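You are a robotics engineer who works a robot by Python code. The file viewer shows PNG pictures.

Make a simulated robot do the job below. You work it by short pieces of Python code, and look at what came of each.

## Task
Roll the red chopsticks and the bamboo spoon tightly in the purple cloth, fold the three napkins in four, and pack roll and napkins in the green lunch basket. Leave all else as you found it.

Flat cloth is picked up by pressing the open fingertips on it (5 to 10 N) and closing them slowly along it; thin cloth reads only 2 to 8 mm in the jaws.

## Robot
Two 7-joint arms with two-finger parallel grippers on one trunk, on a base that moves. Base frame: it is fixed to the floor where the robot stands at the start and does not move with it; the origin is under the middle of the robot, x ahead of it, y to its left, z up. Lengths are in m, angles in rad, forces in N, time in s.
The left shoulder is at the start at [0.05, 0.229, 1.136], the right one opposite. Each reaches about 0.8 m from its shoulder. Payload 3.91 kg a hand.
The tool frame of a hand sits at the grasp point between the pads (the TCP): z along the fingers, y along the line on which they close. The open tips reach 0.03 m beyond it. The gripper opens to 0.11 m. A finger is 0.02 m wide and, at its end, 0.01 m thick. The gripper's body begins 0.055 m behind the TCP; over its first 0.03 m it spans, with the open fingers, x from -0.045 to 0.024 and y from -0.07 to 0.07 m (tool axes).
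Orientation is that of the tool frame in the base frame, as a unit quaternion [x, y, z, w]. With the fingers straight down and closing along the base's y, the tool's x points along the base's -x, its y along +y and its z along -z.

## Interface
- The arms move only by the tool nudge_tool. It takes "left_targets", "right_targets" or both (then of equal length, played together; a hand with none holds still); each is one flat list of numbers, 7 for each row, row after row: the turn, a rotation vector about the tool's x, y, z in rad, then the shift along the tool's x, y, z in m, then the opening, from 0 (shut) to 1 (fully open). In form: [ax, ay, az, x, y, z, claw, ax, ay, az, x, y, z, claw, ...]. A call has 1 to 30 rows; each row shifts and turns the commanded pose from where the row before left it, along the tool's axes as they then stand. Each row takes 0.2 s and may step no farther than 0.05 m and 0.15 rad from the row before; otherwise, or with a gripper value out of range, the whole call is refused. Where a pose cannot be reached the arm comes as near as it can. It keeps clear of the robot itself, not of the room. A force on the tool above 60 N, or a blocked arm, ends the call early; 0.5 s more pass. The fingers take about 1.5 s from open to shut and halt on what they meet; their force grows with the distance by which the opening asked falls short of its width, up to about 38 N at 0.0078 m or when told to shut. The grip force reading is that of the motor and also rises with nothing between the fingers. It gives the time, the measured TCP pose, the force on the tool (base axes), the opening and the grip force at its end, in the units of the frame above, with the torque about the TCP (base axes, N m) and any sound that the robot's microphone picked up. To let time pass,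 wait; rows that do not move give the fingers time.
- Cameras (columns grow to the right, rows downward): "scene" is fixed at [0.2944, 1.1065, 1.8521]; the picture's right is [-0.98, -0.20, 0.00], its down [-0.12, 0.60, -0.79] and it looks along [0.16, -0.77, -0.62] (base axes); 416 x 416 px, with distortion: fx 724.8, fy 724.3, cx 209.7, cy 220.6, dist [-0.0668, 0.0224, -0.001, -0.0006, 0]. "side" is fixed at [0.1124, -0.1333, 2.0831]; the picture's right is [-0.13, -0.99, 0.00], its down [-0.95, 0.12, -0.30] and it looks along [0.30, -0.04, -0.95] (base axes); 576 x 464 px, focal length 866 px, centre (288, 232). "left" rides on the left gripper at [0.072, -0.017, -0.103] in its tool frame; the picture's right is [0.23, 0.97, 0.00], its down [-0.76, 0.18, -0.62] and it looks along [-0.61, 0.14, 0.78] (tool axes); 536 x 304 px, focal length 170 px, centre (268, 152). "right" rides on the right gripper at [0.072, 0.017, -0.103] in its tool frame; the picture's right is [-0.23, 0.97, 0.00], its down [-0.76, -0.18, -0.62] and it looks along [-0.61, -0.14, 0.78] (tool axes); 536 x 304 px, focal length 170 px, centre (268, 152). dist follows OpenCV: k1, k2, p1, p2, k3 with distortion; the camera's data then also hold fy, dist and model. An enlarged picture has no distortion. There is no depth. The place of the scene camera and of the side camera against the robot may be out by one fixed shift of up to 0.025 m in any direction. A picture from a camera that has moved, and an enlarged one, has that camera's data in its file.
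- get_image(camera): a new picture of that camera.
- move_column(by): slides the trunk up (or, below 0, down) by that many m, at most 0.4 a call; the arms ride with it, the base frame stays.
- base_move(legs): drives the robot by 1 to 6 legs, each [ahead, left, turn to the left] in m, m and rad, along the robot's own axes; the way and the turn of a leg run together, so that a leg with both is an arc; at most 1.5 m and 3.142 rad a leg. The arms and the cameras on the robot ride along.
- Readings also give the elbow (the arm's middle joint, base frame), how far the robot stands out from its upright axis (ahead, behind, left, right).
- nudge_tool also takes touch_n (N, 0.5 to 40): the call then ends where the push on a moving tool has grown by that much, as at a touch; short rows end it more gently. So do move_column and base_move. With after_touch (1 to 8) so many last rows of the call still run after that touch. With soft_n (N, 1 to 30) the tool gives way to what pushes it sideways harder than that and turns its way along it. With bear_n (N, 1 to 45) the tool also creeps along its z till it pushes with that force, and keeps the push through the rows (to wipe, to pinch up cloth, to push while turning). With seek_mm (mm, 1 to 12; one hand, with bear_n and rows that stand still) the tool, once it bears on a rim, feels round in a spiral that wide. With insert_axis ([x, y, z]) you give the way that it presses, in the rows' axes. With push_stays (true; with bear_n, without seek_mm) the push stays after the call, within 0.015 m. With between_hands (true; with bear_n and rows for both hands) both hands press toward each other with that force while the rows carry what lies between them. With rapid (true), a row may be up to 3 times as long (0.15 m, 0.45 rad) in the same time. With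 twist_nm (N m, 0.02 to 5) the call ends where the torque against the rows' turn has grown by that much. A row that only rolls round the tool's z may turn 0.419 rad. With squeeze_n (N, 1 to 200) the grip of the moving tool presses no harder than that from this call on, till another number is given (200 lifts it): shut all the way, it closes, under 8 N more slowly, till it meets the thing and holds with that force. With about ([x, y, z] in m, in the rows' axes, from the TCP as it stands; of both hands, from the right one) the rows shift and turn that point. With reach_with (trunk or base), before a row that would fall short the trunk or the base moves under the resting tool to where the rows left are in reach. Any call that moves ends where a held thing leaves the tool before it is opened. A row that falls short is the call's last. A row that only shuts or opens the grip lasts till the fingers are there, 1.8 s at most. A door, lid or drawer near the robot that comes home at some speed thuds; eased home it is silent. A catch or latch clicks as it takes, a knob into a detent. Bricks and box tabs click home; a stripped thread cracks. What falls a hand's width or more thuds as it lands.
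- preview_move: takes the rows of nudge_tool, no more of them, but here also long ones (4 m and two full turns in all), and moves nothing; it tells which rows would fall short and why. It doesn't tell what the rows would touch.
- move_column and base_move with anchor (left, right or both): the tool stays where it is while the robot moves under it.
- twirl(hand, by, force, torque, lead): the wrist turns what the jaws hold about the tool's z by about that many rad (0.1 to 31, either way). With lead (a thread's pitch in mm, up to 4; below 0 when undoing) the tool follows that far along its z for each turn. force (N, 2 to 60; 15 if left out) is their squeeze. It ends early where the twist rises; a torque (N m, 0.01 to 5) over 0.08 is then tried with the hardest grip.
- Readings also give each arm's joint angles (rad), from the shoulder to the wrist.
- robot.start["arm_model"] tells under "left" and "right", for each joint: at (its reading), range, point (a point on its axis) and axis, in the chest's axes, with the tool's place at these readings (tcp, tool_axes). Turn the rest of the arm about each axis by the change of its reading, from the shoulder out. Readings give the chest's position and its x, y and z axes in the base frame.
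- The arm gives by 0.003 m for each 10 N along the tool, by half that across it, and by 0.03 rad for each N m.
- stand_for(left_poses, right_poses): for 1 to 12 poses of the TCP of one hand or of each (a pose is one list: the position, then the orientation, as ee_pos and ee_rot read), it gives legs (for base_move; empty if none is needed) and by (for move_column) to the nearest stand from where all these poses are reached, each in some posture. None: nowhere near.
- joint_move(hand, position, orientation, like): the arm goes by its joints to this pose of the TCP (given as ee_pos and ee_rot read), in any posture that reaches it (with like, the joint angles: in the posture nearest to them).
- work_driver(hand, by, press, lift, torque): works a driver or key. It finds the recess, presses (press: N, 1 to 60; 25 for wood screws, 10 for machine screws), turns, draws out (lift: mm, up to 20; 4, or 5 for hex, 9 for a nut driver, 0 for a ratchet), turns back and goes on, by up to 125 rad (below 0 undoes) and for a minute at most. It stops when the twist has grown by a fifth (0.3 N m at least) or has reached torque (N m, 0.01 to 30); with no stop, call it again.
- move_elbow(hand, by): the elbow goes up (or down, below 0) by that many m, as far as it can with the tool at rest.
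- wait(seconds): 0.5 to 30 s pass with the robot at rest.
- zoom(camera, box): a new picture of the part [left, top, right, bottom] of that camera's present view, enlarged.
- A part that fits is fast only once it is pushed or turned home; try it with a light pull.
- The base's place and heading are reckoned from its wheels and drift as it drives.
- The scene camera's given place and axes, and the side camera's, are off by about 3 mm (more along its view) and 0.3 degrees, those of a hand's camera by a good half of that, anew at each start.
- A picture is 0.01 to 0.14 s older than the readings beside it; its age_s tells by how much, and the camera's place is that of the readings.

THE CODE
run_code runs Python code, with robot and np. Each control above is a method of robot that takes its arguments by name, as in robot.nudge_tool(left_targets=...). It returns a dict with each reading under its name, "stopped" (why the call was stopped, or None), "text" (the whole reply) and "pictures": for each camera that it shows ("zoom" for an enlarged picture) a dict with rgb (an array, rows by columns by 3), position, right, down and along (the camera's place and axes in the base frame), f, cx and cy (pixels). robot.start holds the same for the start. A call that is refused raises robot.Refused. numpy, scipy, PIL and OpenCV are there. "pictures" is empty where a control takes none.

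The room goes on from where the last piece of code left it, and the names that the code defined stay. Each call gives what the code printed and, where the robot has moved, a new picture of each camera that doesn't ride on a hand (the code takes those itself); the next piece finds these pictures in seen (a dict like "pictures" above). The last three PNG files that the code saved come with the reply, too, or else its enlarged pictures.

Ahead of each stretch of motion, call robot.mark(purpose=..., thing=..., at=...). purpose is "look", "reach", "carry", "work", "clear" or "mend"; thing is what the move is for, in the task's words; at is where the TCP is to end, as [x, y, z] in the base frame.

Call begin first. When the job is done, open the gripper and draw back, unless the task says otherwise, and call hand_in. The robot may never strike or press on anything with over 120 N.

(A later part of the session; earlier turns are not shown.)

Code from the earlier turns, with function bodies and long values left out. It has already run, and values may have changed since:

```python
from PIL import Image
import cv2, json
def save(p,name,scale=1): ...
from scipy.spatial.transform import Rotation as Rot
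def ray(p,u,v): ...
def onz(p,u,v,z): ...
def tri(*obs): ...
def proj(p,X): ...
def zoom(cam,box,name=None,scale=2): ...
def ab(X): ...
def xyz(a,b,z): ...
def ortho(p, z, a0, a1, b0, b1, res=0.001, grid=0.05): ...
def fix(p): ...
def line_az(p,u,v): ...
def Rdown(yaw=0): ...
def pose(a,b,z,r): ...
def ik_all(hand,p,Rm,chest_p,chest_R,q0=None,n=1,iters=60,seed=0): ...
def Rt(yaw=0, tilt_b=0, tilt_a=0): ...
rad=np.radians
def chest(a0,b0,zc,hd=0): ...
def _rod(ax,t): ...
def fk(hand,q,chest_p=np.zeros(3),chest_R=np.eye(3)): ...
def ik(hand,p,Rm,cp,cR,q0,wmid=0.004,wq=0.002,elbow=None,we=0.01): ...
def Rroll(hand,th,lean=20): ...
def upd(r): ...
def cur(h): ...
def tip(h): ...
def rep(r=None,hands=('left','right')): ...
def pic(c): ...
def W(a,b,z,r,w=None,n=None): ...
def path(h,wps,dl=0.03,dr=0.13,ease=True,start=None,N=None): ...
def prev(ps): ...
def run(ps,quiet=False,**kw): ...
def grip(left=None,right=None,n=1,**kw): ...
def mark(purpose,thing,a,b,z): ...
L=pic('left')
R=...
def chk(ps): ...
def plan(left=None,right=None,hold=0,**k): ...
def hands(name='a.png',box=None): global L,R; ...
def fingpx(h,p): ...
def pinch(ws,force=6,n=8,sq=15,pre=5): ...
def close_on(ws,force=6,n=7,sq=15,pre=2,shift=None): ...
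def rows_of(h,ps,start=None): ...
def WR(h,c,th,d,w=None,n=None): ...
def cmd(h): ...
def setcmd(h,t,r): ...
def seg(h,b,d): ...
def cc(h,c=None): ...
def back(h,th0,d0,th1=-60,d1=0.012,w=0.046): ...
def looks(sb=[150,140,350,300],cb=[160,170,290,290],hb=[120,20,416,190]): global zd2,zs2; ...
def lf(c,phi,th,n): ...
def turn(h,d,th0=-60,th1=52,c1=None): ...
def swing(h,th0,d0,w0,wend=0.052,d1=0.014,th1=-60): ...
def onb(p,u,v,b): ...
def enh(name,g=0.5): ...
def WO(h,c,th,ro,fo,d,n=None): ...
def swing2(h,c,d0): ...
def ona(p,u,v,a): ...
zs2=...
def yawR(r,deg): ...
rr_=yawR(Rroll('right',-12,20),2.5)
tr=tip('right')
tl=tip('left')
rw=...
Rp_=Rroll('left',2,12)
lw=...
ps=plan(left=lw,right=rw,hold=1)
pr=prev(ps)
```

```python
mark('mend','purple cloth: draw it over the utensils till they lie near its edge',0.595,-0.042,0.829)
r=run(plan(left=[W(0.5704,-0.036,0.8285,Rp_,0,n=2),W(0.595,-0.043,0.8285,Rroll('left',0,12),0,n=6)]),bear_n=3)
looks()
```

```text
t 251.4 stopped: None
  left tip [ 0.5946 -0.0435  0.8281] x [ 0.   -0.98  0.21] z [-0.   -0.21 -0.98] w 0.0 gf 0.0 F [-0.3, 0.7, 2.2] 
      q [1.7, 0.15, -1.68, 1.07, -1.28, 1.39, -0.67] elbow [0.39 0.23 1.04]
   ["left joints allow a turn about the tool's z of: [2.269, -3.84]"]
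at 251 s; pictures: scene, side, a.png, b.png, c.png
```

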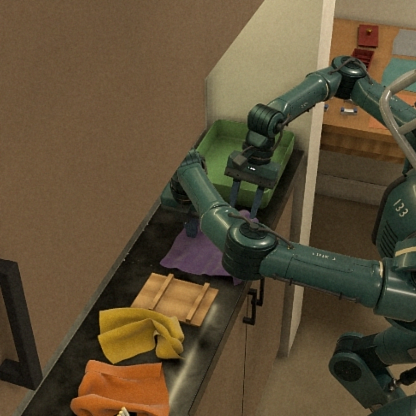

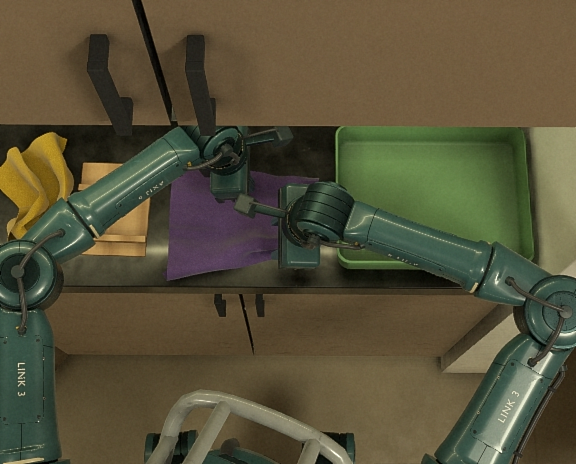

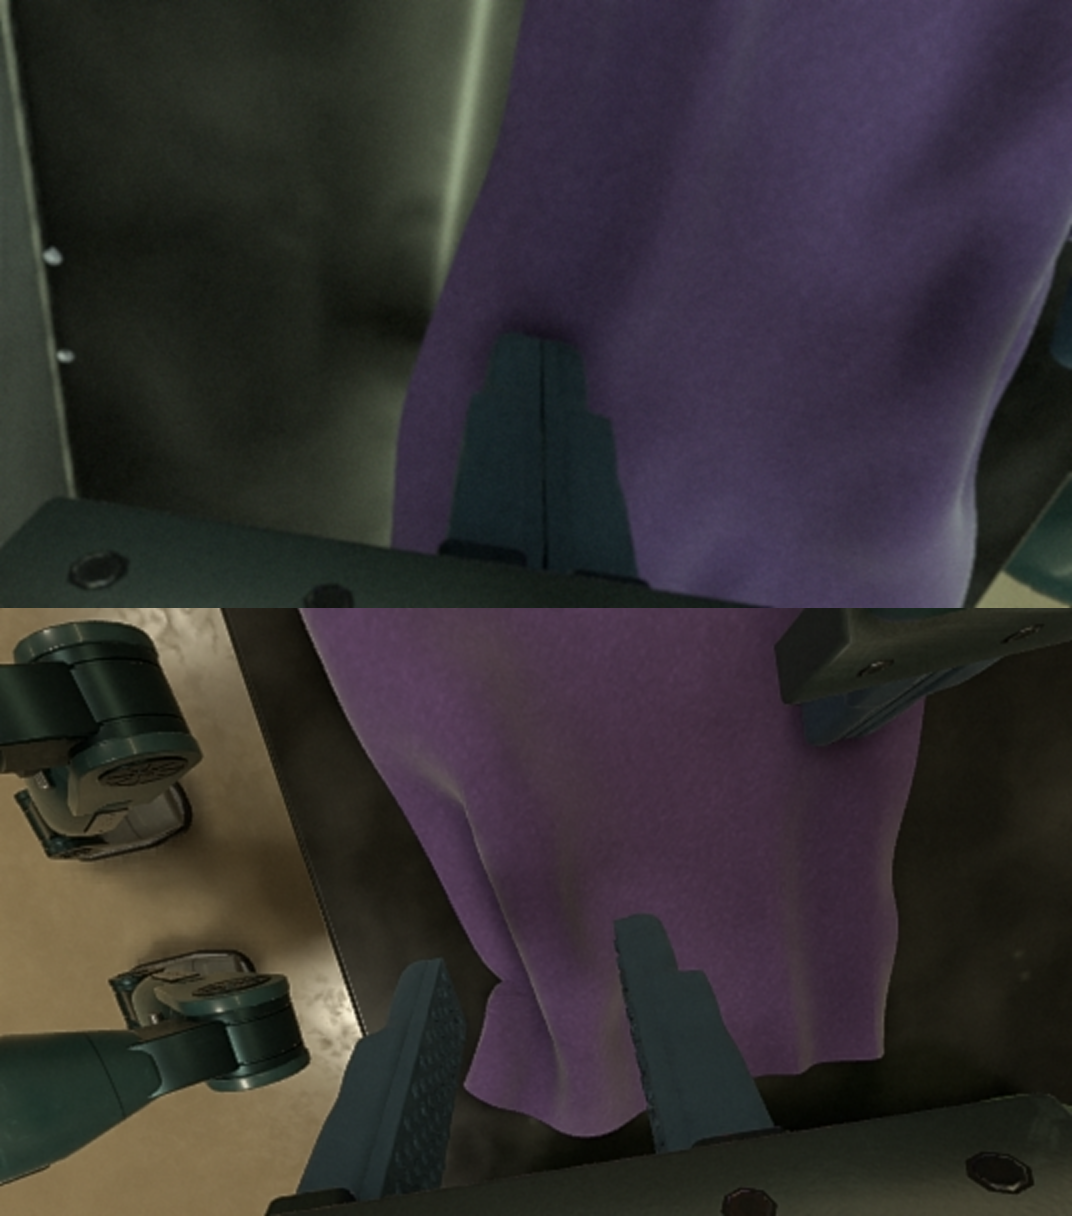

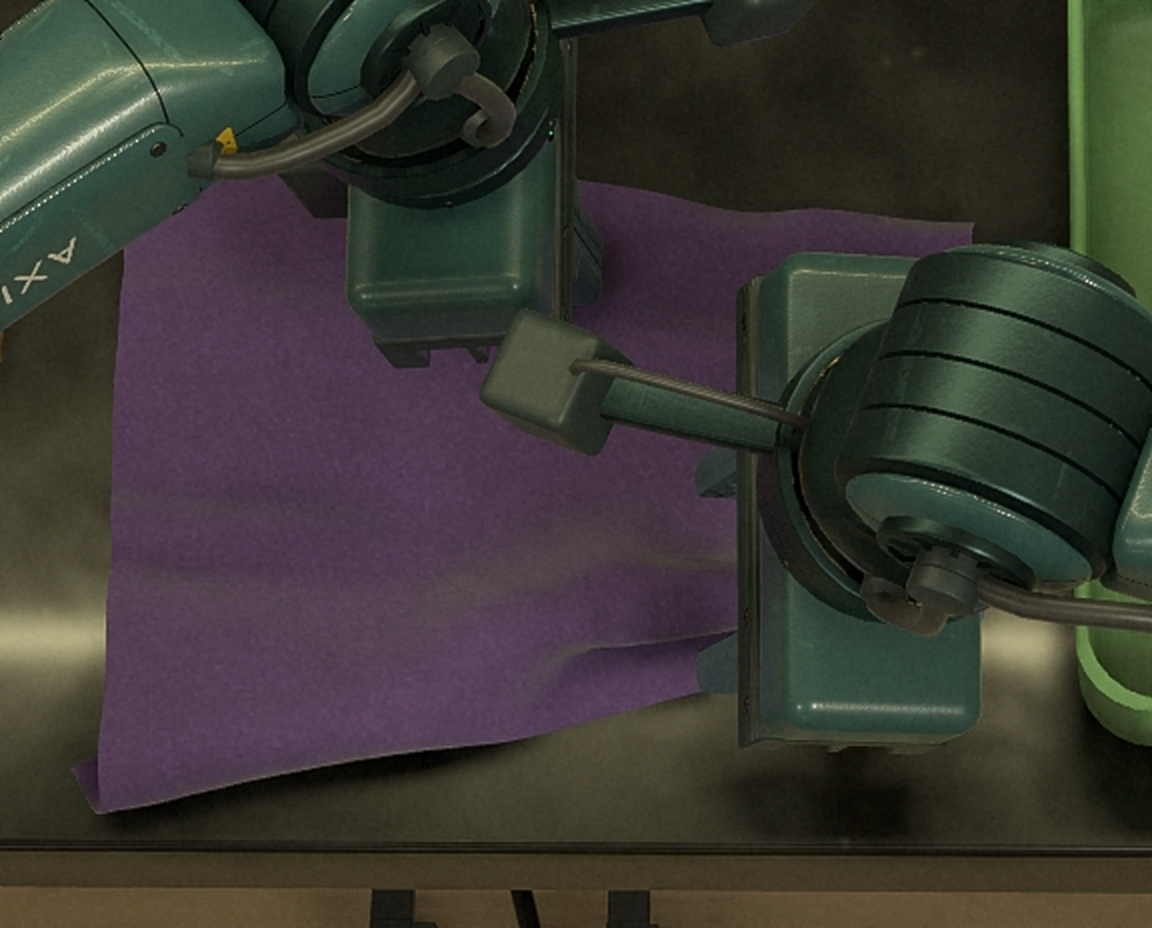

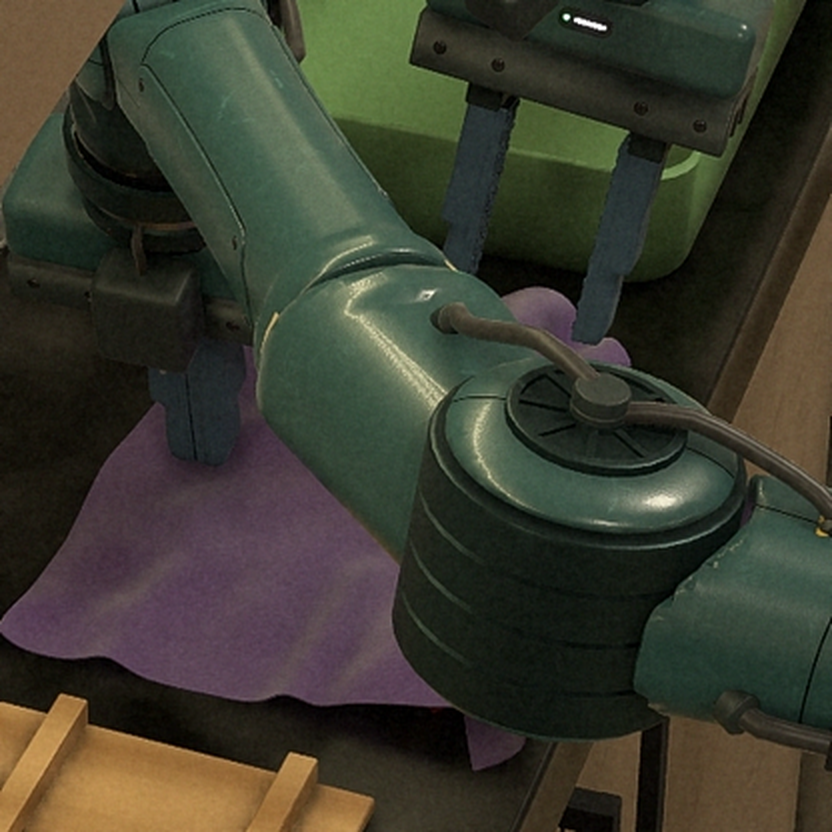

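```python
z1=fix(zoom('scene',[185,235,250,300],'a.png'));enh('a.png',0.6)
z2=fix(zoom('side',[160,200,290,304],'b.png'))
def stretch(name):
    im=np.asarray(Image.open(name).convert('RGB')).astype(float)
    g=cv2.GaussianBlur(im.mean(2),(0,0),2.5);m=(im[...,2]>im[...,1]+6)&(im[...,0]>im[...,1]+6)
    lo,hi=np.percentile(g[m],[1,99.5]);Image.fromarray((np.clip((g-lo)/(hi-lo),0,1)*255).astype(np.uint8)).save(name)
stretch('b.png')
hands('c.png');enh('c.png',0.7)
print(np.round(ab(onz(zs2,435/2,712/2,0.829)),3),np.round(ab(onz(zs2,290/2,697/2,0.835)),3),np.round(ab(onz(zs2,475/2,770/2,0.826)),3))
```

```text
[0.475 0.066 0.829] [0.521 0.08  0.835] [0.456 0.085 0.826]
at 251 s; pictures: a.png, b.png, c.png
```

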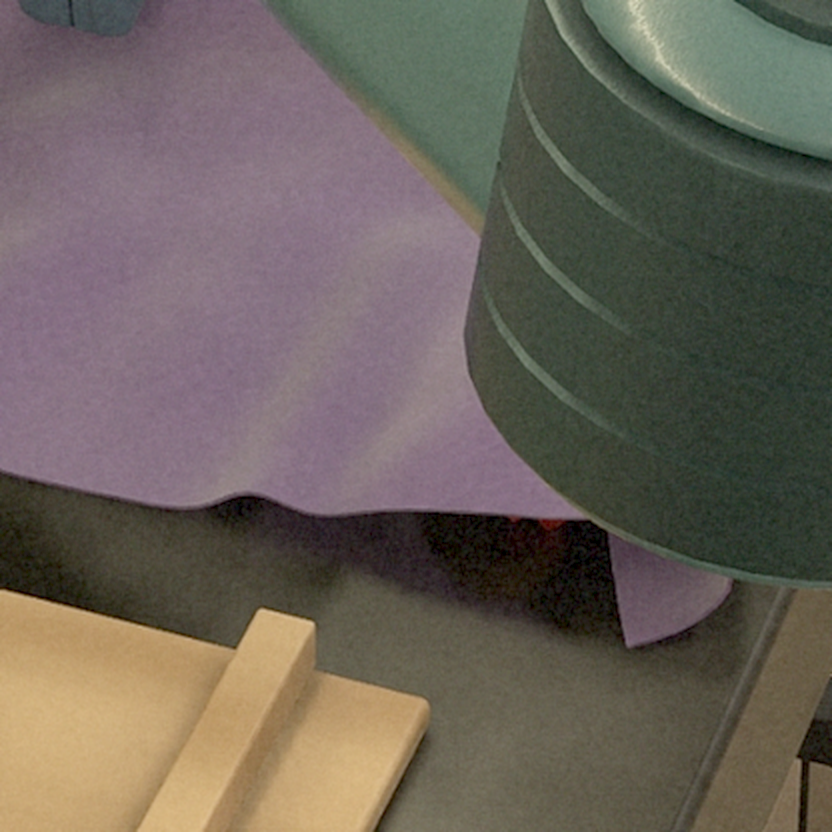

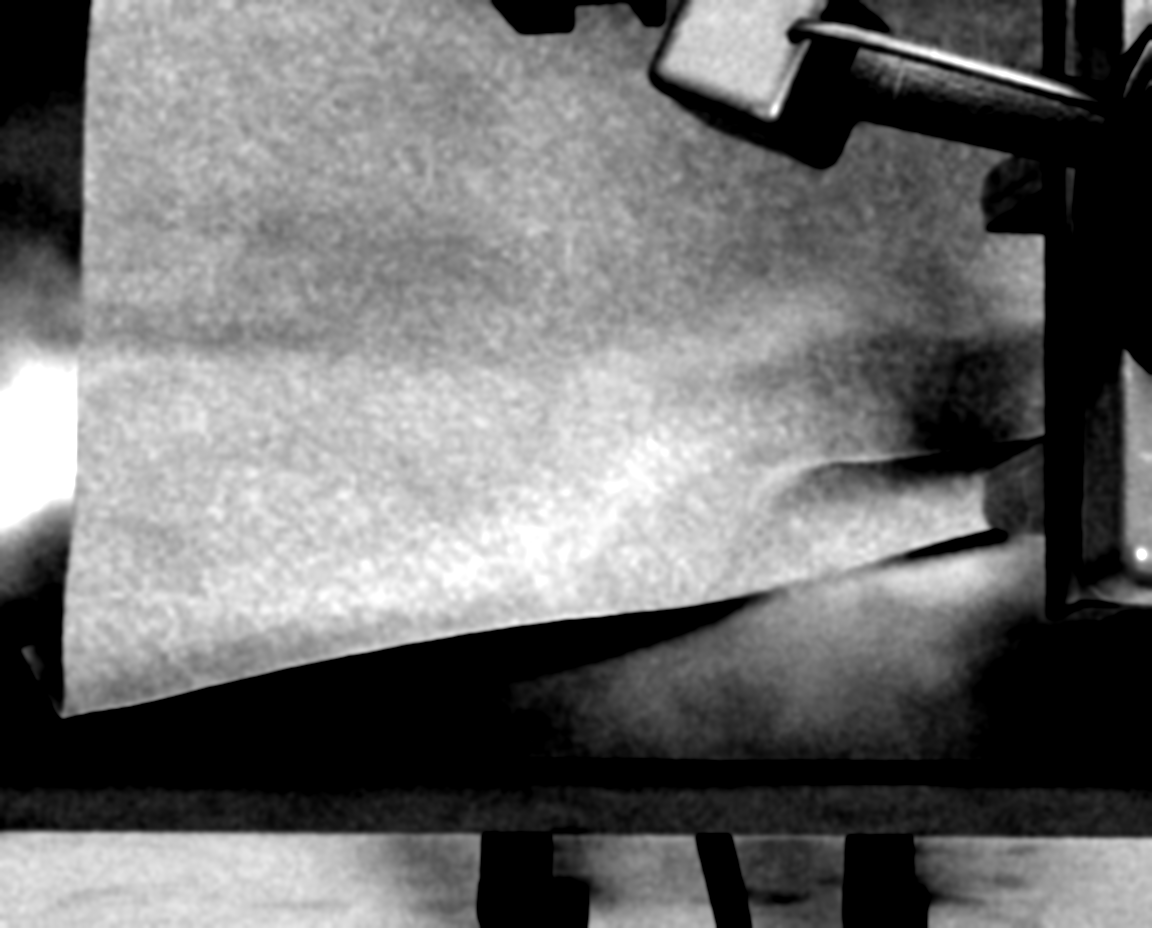

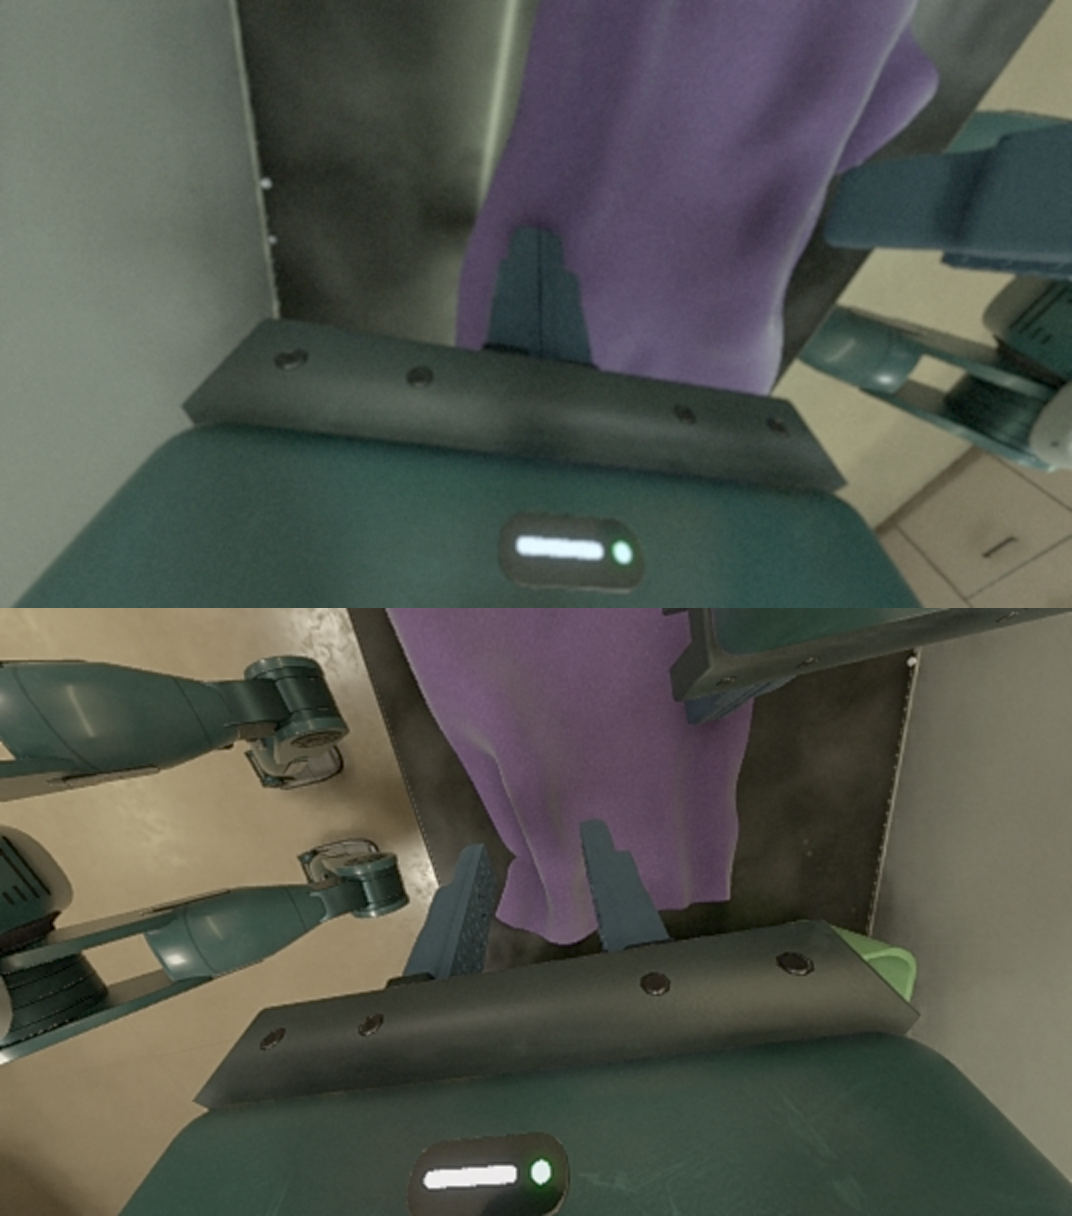

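```python
mark('mend','purple cloth: draw it over the utensils till they lie near its edge',0.634,-0.033,0.829)
tl=tip('left')
ps=plan(left=[W(0.634,-0.033,tl[2]+0.0008,yawR(Rroll('left',-13,12),7),0,n=8)]);pr=prev(ps)
r=run(ps,bear_n=3)
looks();z1=fix(zoom('scene',[185,235,250,300],'c.png'));enh('c.png',0.6)
```

```text
preview [10] every row is in reach
t 253.8 stopped: None
  left tip [ 0.6333 -0.0329  0.8299] x [ 0.07 -0.98  0.2 ] z [ 0.25 -0.18 -0.95] w 0.0 gf 0.1 F [-1.1, -0.2, 2.5] 
      q [1.74, 0.2, -1.75, 1.18, -1.47, 1.21, -0.49] elbow [0.39 0.24 1.05]
   ["left joints allow a turn about the tool's z of: [2.443, -3.491]"]
at 254 s; pictures: scene, side, a.png, b.png, c.png
```

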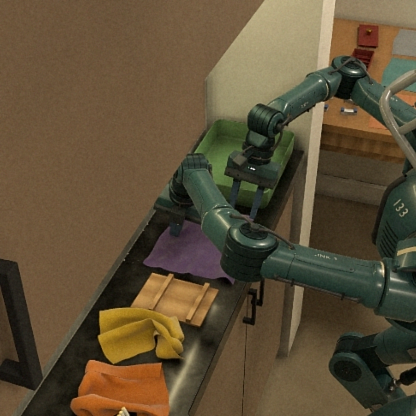

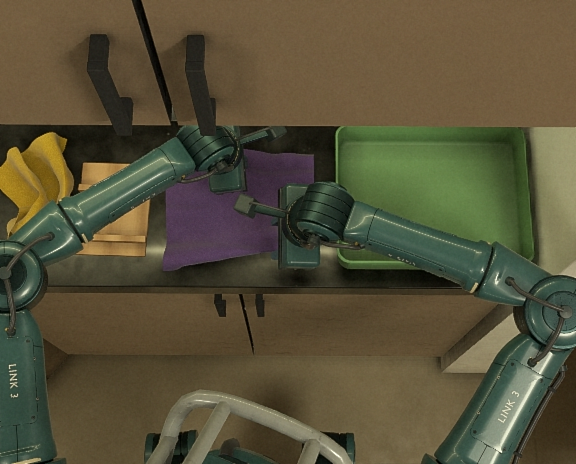

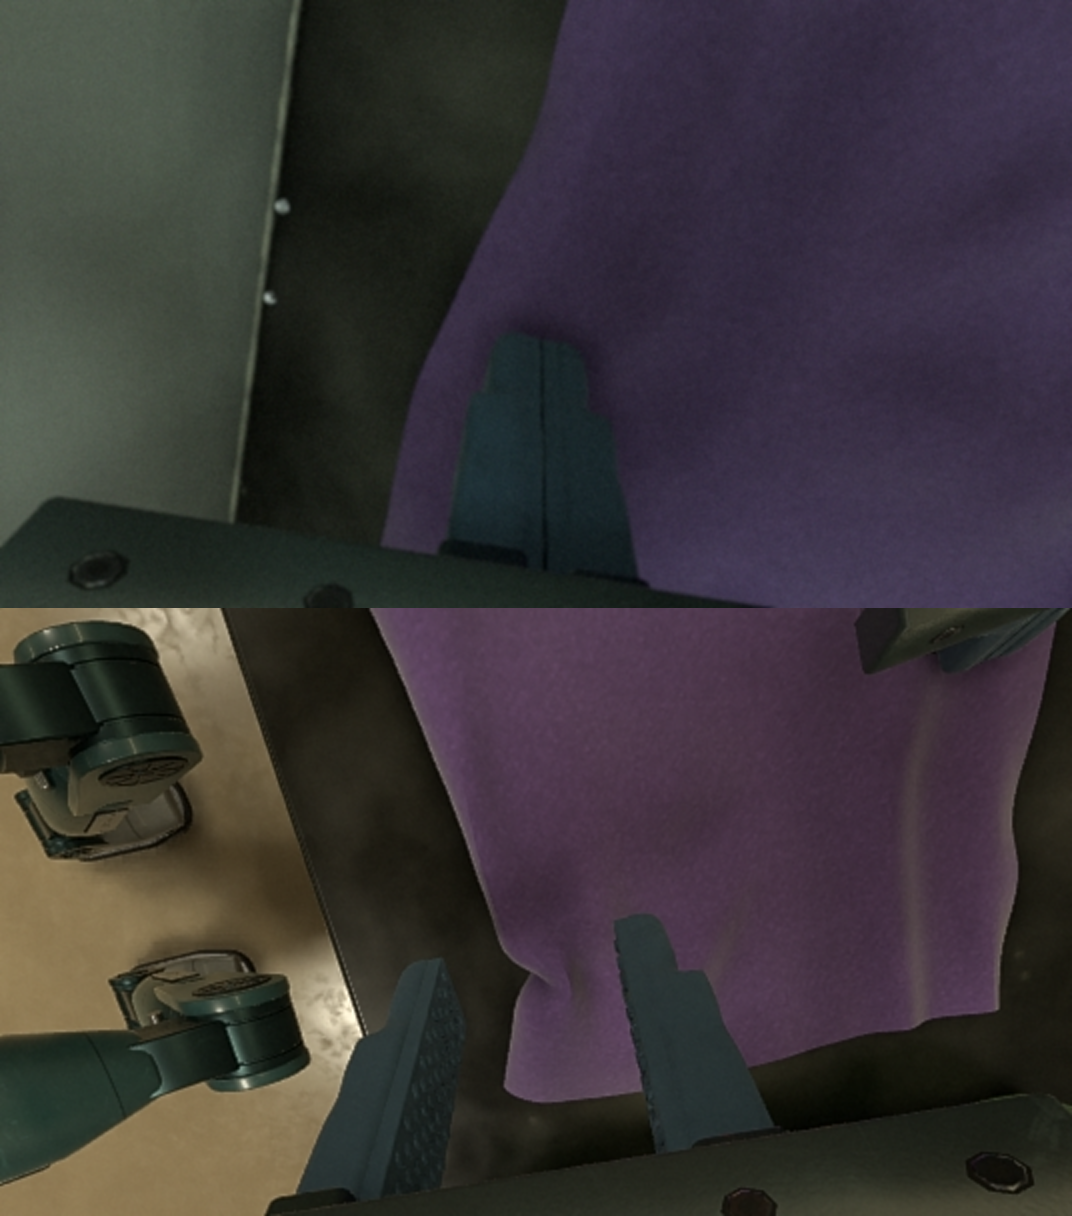

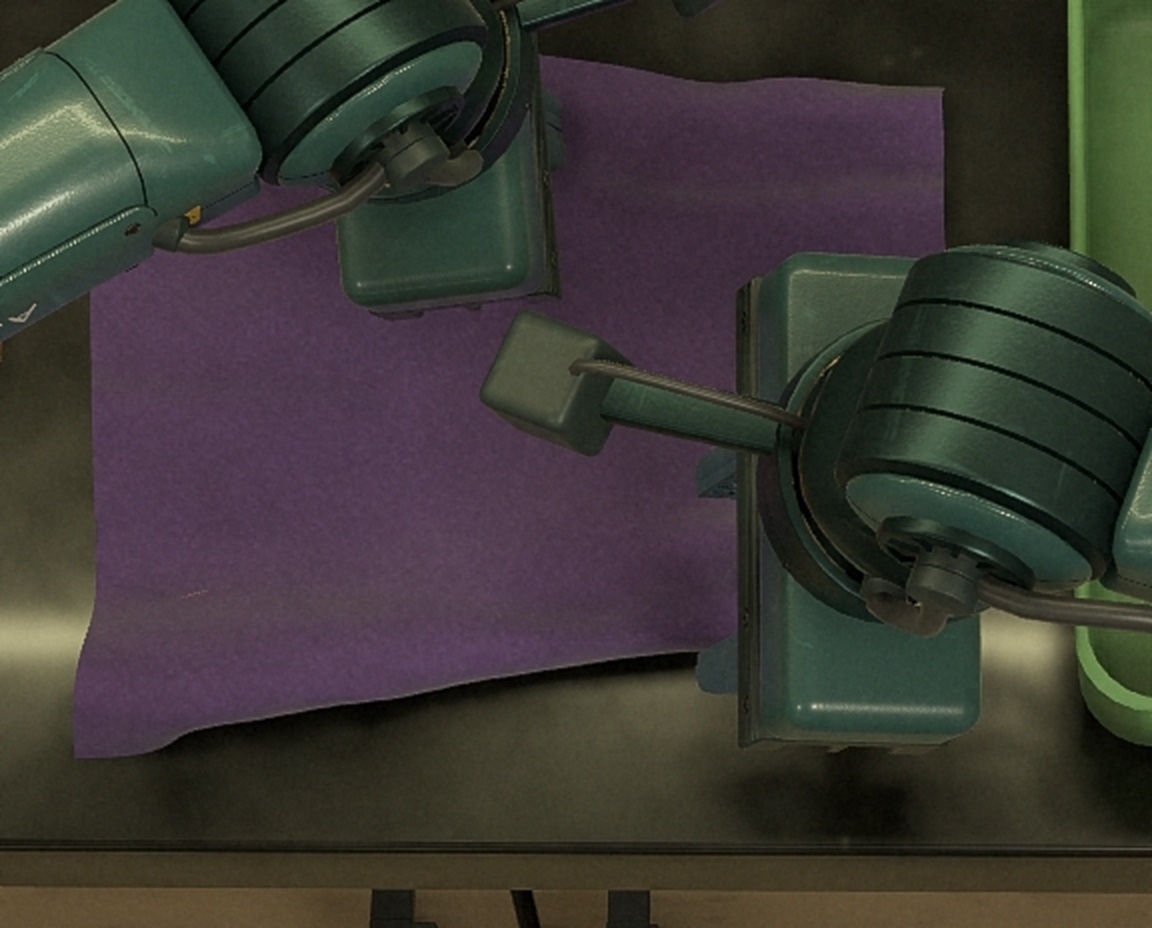

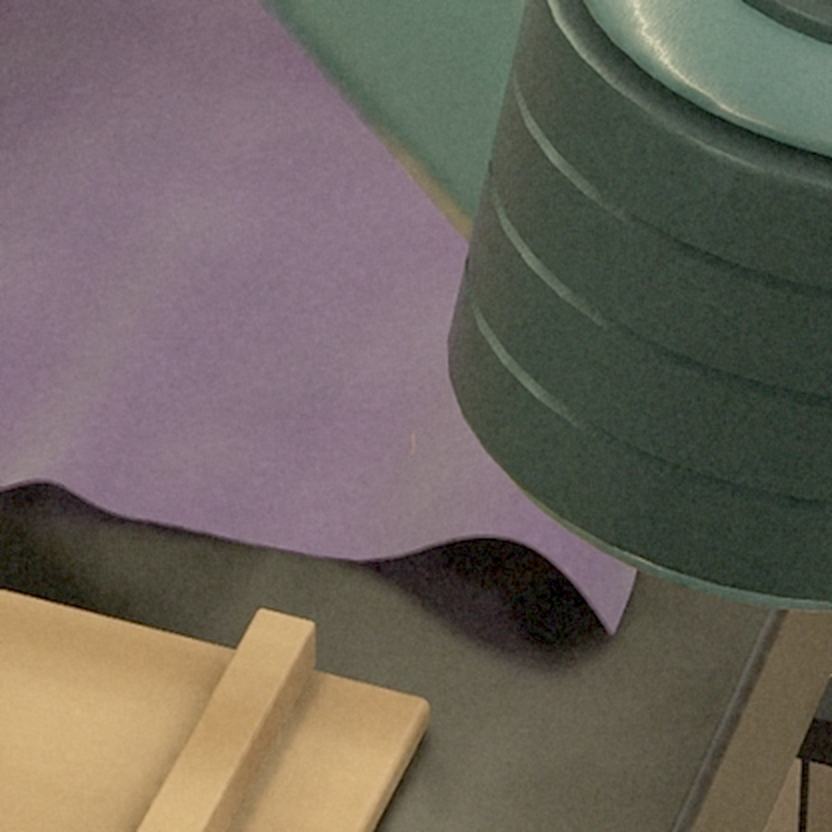

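```python
mark('mend','purple cloth: square it over the utensils',0.60,-0.108,0.82)
Rr_=Rroll('right',0,10)
lw=[W(0.622,-0.025,0.85,Rroll('left',-10,15),0.01,n=3),W(0.53,0.03,0.875,Rroll('left',-2,24),0.036,n=7),W(0.495,0.025,0.868,Rroll('left',0,24),0.044,n=4)]
rw=[W(0.505,-0.092,0.868,Rroll('right',-7,15),0.04,n=6),W(0.565,-0.112,0.84,Rr_,0.03,n=5),W(0.572,-0.113,0.8225,Rr_,0.03,n=3)]
ps=plan(left=lw,right=rw);pr=prev(ps)
if 'every row is in reach' in pr['text']:
    r=run(ps)
    r=run(plan(right=[W(0.572,-0.113,0.8195,Rr_,0.03,n=2),W(0.599,-0.104,0.8195,yawR(Rr_,7),0.03,n=6)]),bear_n=3.5)
    looks();z1=fix(zoom('scene',[185,205,280,300],'c.png'));enh('c.png',0.6)
```

```text
preview [16, 16] every row is in reach
t 257.5 stopped: None
  left tip [0.4953 0.0253 0.8679] x [ 0.   -0.91  0.41] z [ 0.   -0.41 -0.91] w 0.0431 gf 0.0 F [0.0, 0.2, 0.1] 
      q [1.74, 0.66, -1.58, 1.76, -1.23, 1.25, -0.49] elbow [0.34 0.37 1.05]
  right tip [ 0.5726 -0.1131  0.822 ] x [0.   0.99 0.17] z [ 0.    0.17 -0.99] w 0.0319 gf 0.0 F [0.3, 0.2, -0.1] 
      q [1.73, 0.45, -1.72, 1.38, -1.31, 1.39, -0.66] elbow [ 0.37 -0.38  1.05]
   ["left joints allow a turn about the tool's z of: [2.443, -4.014]", "right joints allow a turn about the tool's z of: [4.014, -2.269]"]
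t 260.0 stopped: None
  right tip [ 0.5987 -0.1041  0.8196] x [-0.12  0.98  0.17] z [-0.02  0.17 -0.98] w 0.0288 gf 0.0 F [-0.3, -0.3, 3.3] 
      q [1.7, 0.36, -1.7, 1.2, -1.3, 1.43, -0.88] elbow [ 0.38 -0.35  1.04]
   ["right joints allow a turn about the tool's z of: [4.014, -2.094]"]
at 260 s; pictures: scene, side, a.png, b.png, c.png
```

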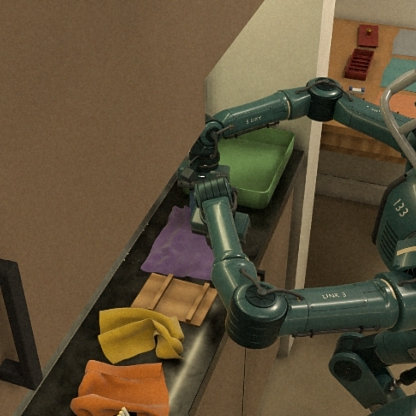

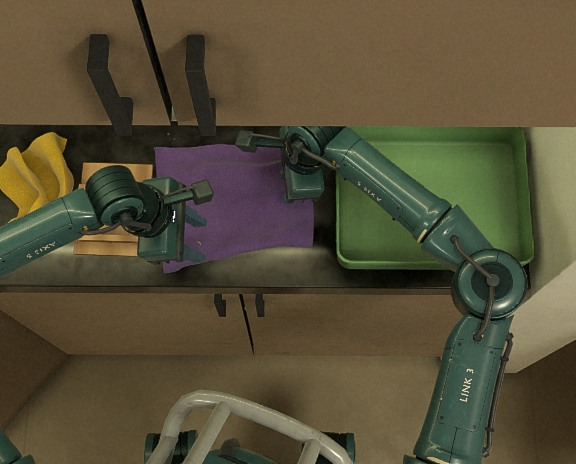

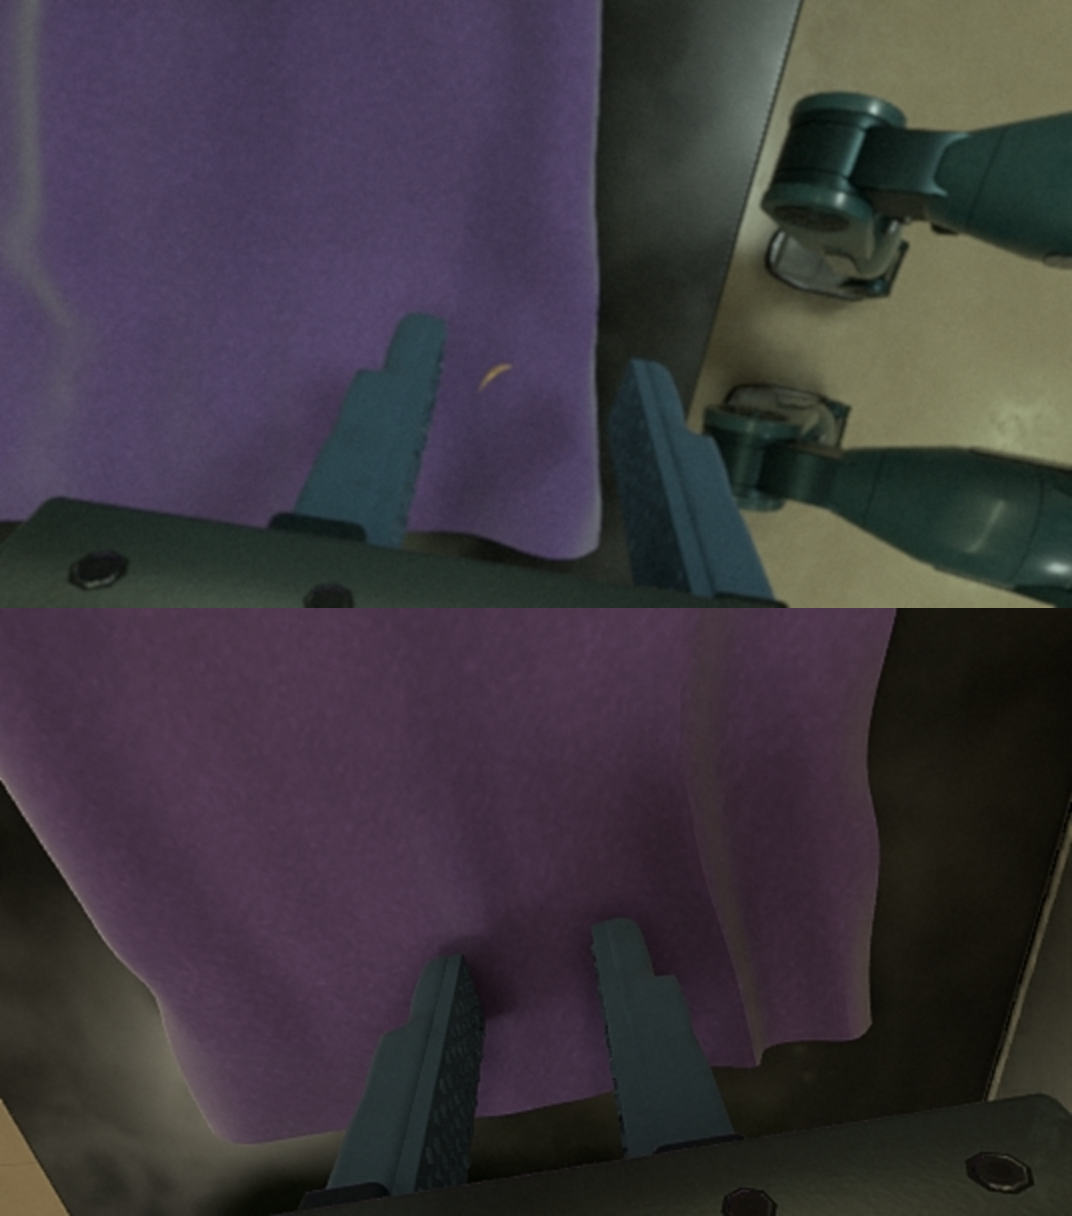

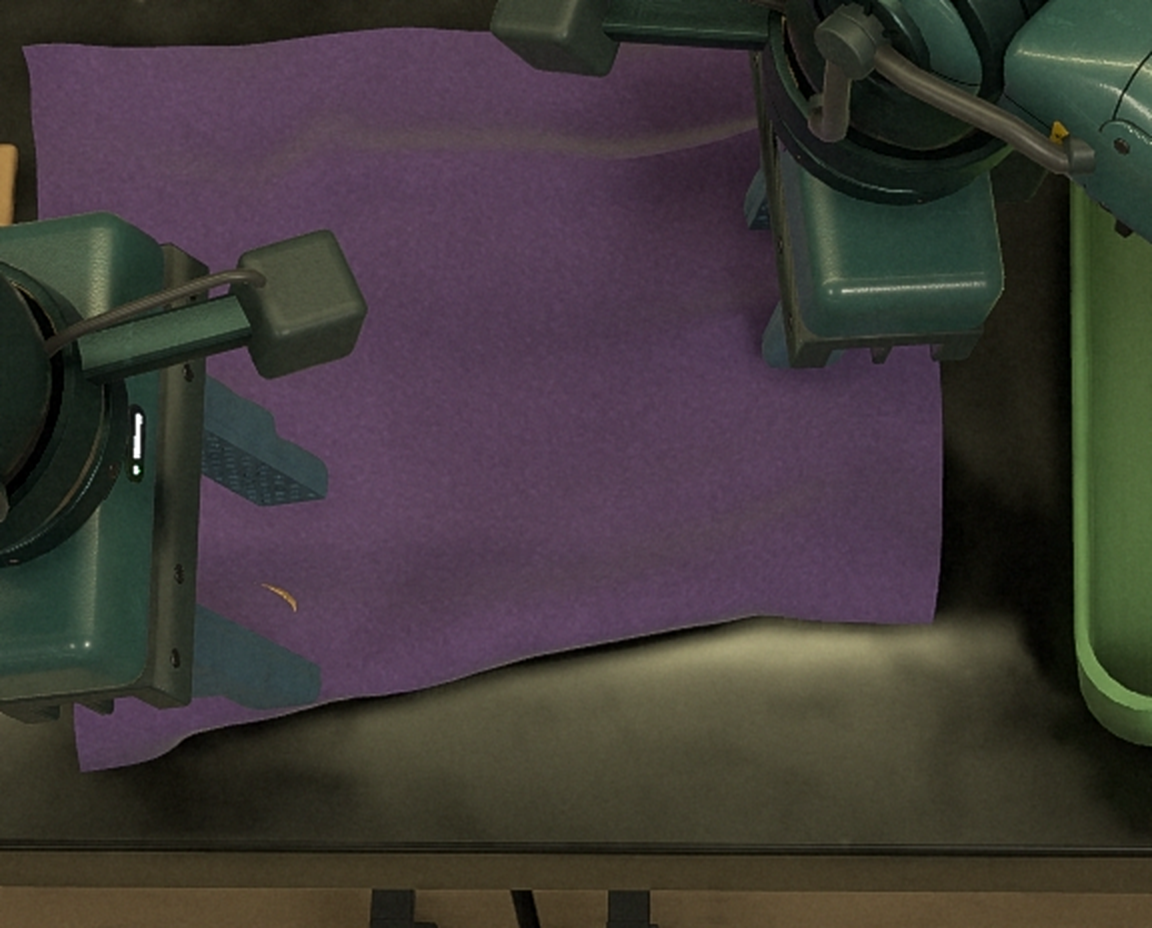

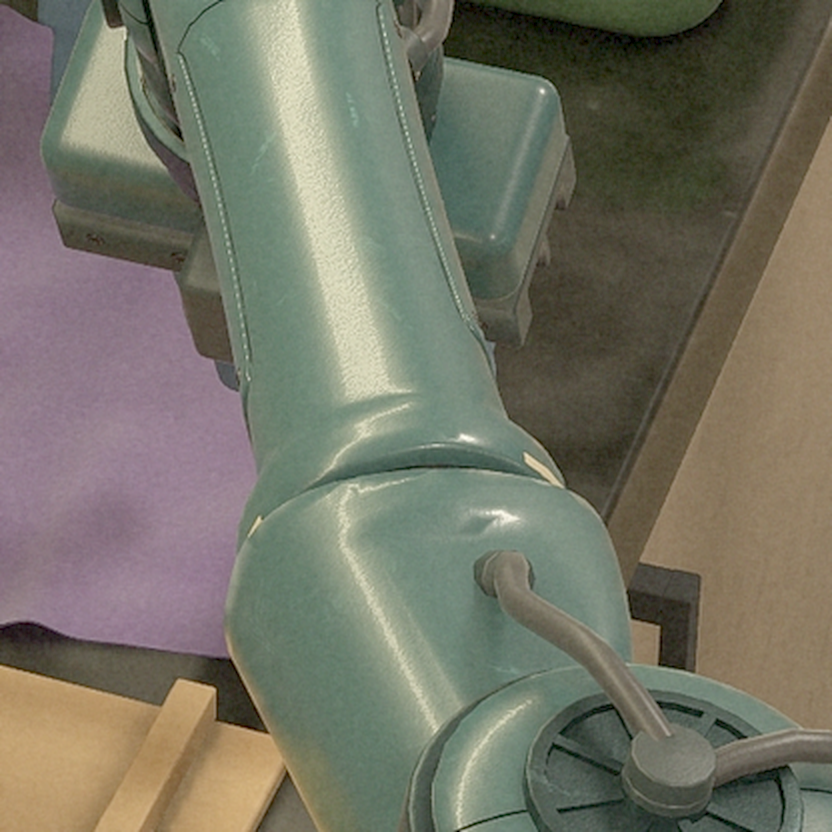

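```python
def avgz(cam,box,n=6):
    ps_=[robot.zoom(camera=cam,box=box)['pictures']['zoom'] for i in range(n)]
    p=dict(ps_[0]);p['rgb']=np.mean([q['rgb'] for q in ps_],0).astype(np.float32)
    for k in('position','right','down','along'):p[k]=np.array(p[k])
    return p
za=fix(avgz('side',[155,200,325,280],4));zb=avgz('left',[150,0,350,200],4);zc=avgz('right',[60,30,330,230],4)
outs=[]
for p,zz_,off in((za,0.836,0),(zb,0.836,0),(zc,0.828,0)):
    o=ortho(p,zz_,0.45,0.58,-0.16,0.10,0.00025,0).astype(float)
    g=cv2.GaussianBlur(o[...,0]+o[...,2],(0,0),4);m=(o[...,2]>o[...,1]*1.15)&(o[...,0]>o[...,1]*1.02)
    lo,hi=np.percentile(g[m],[2,99]);im=np.dstack([(np.clip((g-lo)/(hi-lo),0,1)*255).astype(np.uint8)]*3).copy()
    for a in np.arange(0.46,0.58,0.02):
        r_=int((0.58-a)/0.00025);cv2.line(im,(0,r_),(14,r_),(255,0,0),1);cv2.putText(im,'%.2f'%a,(16,r_+4),0,0.45,(255,0,0),1)
    for b in np.arange(-0.14,0.10,0.02):
        c_=int((0.10-b)/0.00025);cv2.line(im,(c_,0),(c_,10),(255,0,0),1);cv2.putText(im,'%.2f'%b,(c_-16,24),0,0.45,(255,0,0),1)
    outs.append(im)
Image.fromarray(np.vstack(outs)).save('a.png')
```

```text
at 260 s; pictures: a.png
```

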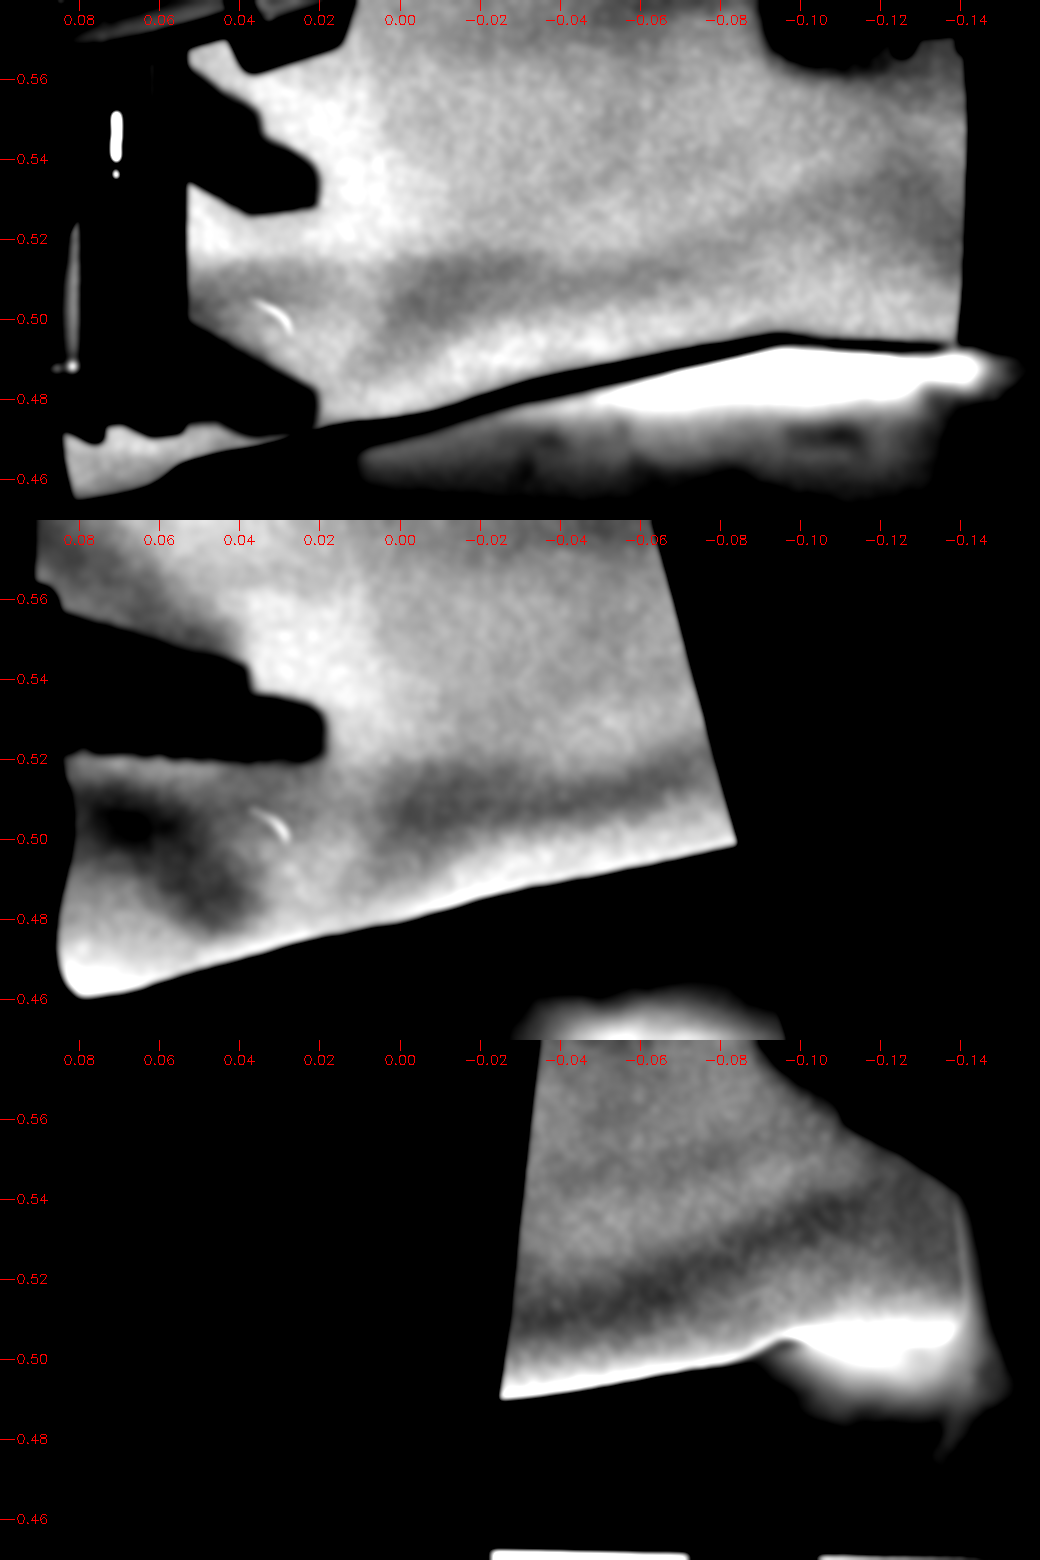

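```python
mark('reach','purple cloth with chopsticks and spoon at its edge',0.492,0.008,0.829)
RL=yawR(Rroll('left',0,22),10);RR=yawR(Rroll('right',0,12),10)
lw=[W(0.495,0.025,0.868,Rroll('left',0,24),0.043,n=5),W(0.492,0.011,0.848,RL,0.042,n=4),W(0.492,0.008,0.8325,RL,0.042,n=4)]
rw=[W(0.59,-0.106,0.845,yawR(Rroll('right',0,11),8),0.034,n=3),W(0.525,-0.11,0.852,RR,0.042,n=6),W(0.516,-0.11,0.8235,RR,0.042,n=4)]
ps=plan(left=lw,right=rw);pr=prev(ps)
if 'every row is in reach' in pr['text']:
    r=run(ps);looks()
```

```text
preview [15, 15] every row is in reach
t 263.5 stopped: None
  left tip [0.492  0.0081 0.8321] x [ 0.16 -0.91  0.38] z [ 0.07 -0.37 -0.93] w 0.0431 gf 0.1 F [0.1, -0.3, 0.1] 
      q [1.74, 0.61, -1.68, 1.82, -1.36, 1.14, -0.22] elbow [0.35 0.36 1.05]
  right tip [ 0.5165 -0.1101  0.8233] x [-0.18  0.96  0.2 ] z [-0.04  0.2  -0.98] w 0.0422 gf 0.1 F [0.4, -0.2, -0.5] 
      q [1.72, 0.56, -1.67, 1.62, -1.31, 1.39, -0.71] elbow [ 0.36 -0.41  1.04]
   ["left joints allow a turn about the tool's z of: [2.793, -3.84]", "right joints allow a turn about the tool's z of: [4.189, -2.269]"]
at 264 s; pictures: scene, side, a.png, b.png, c.png
```

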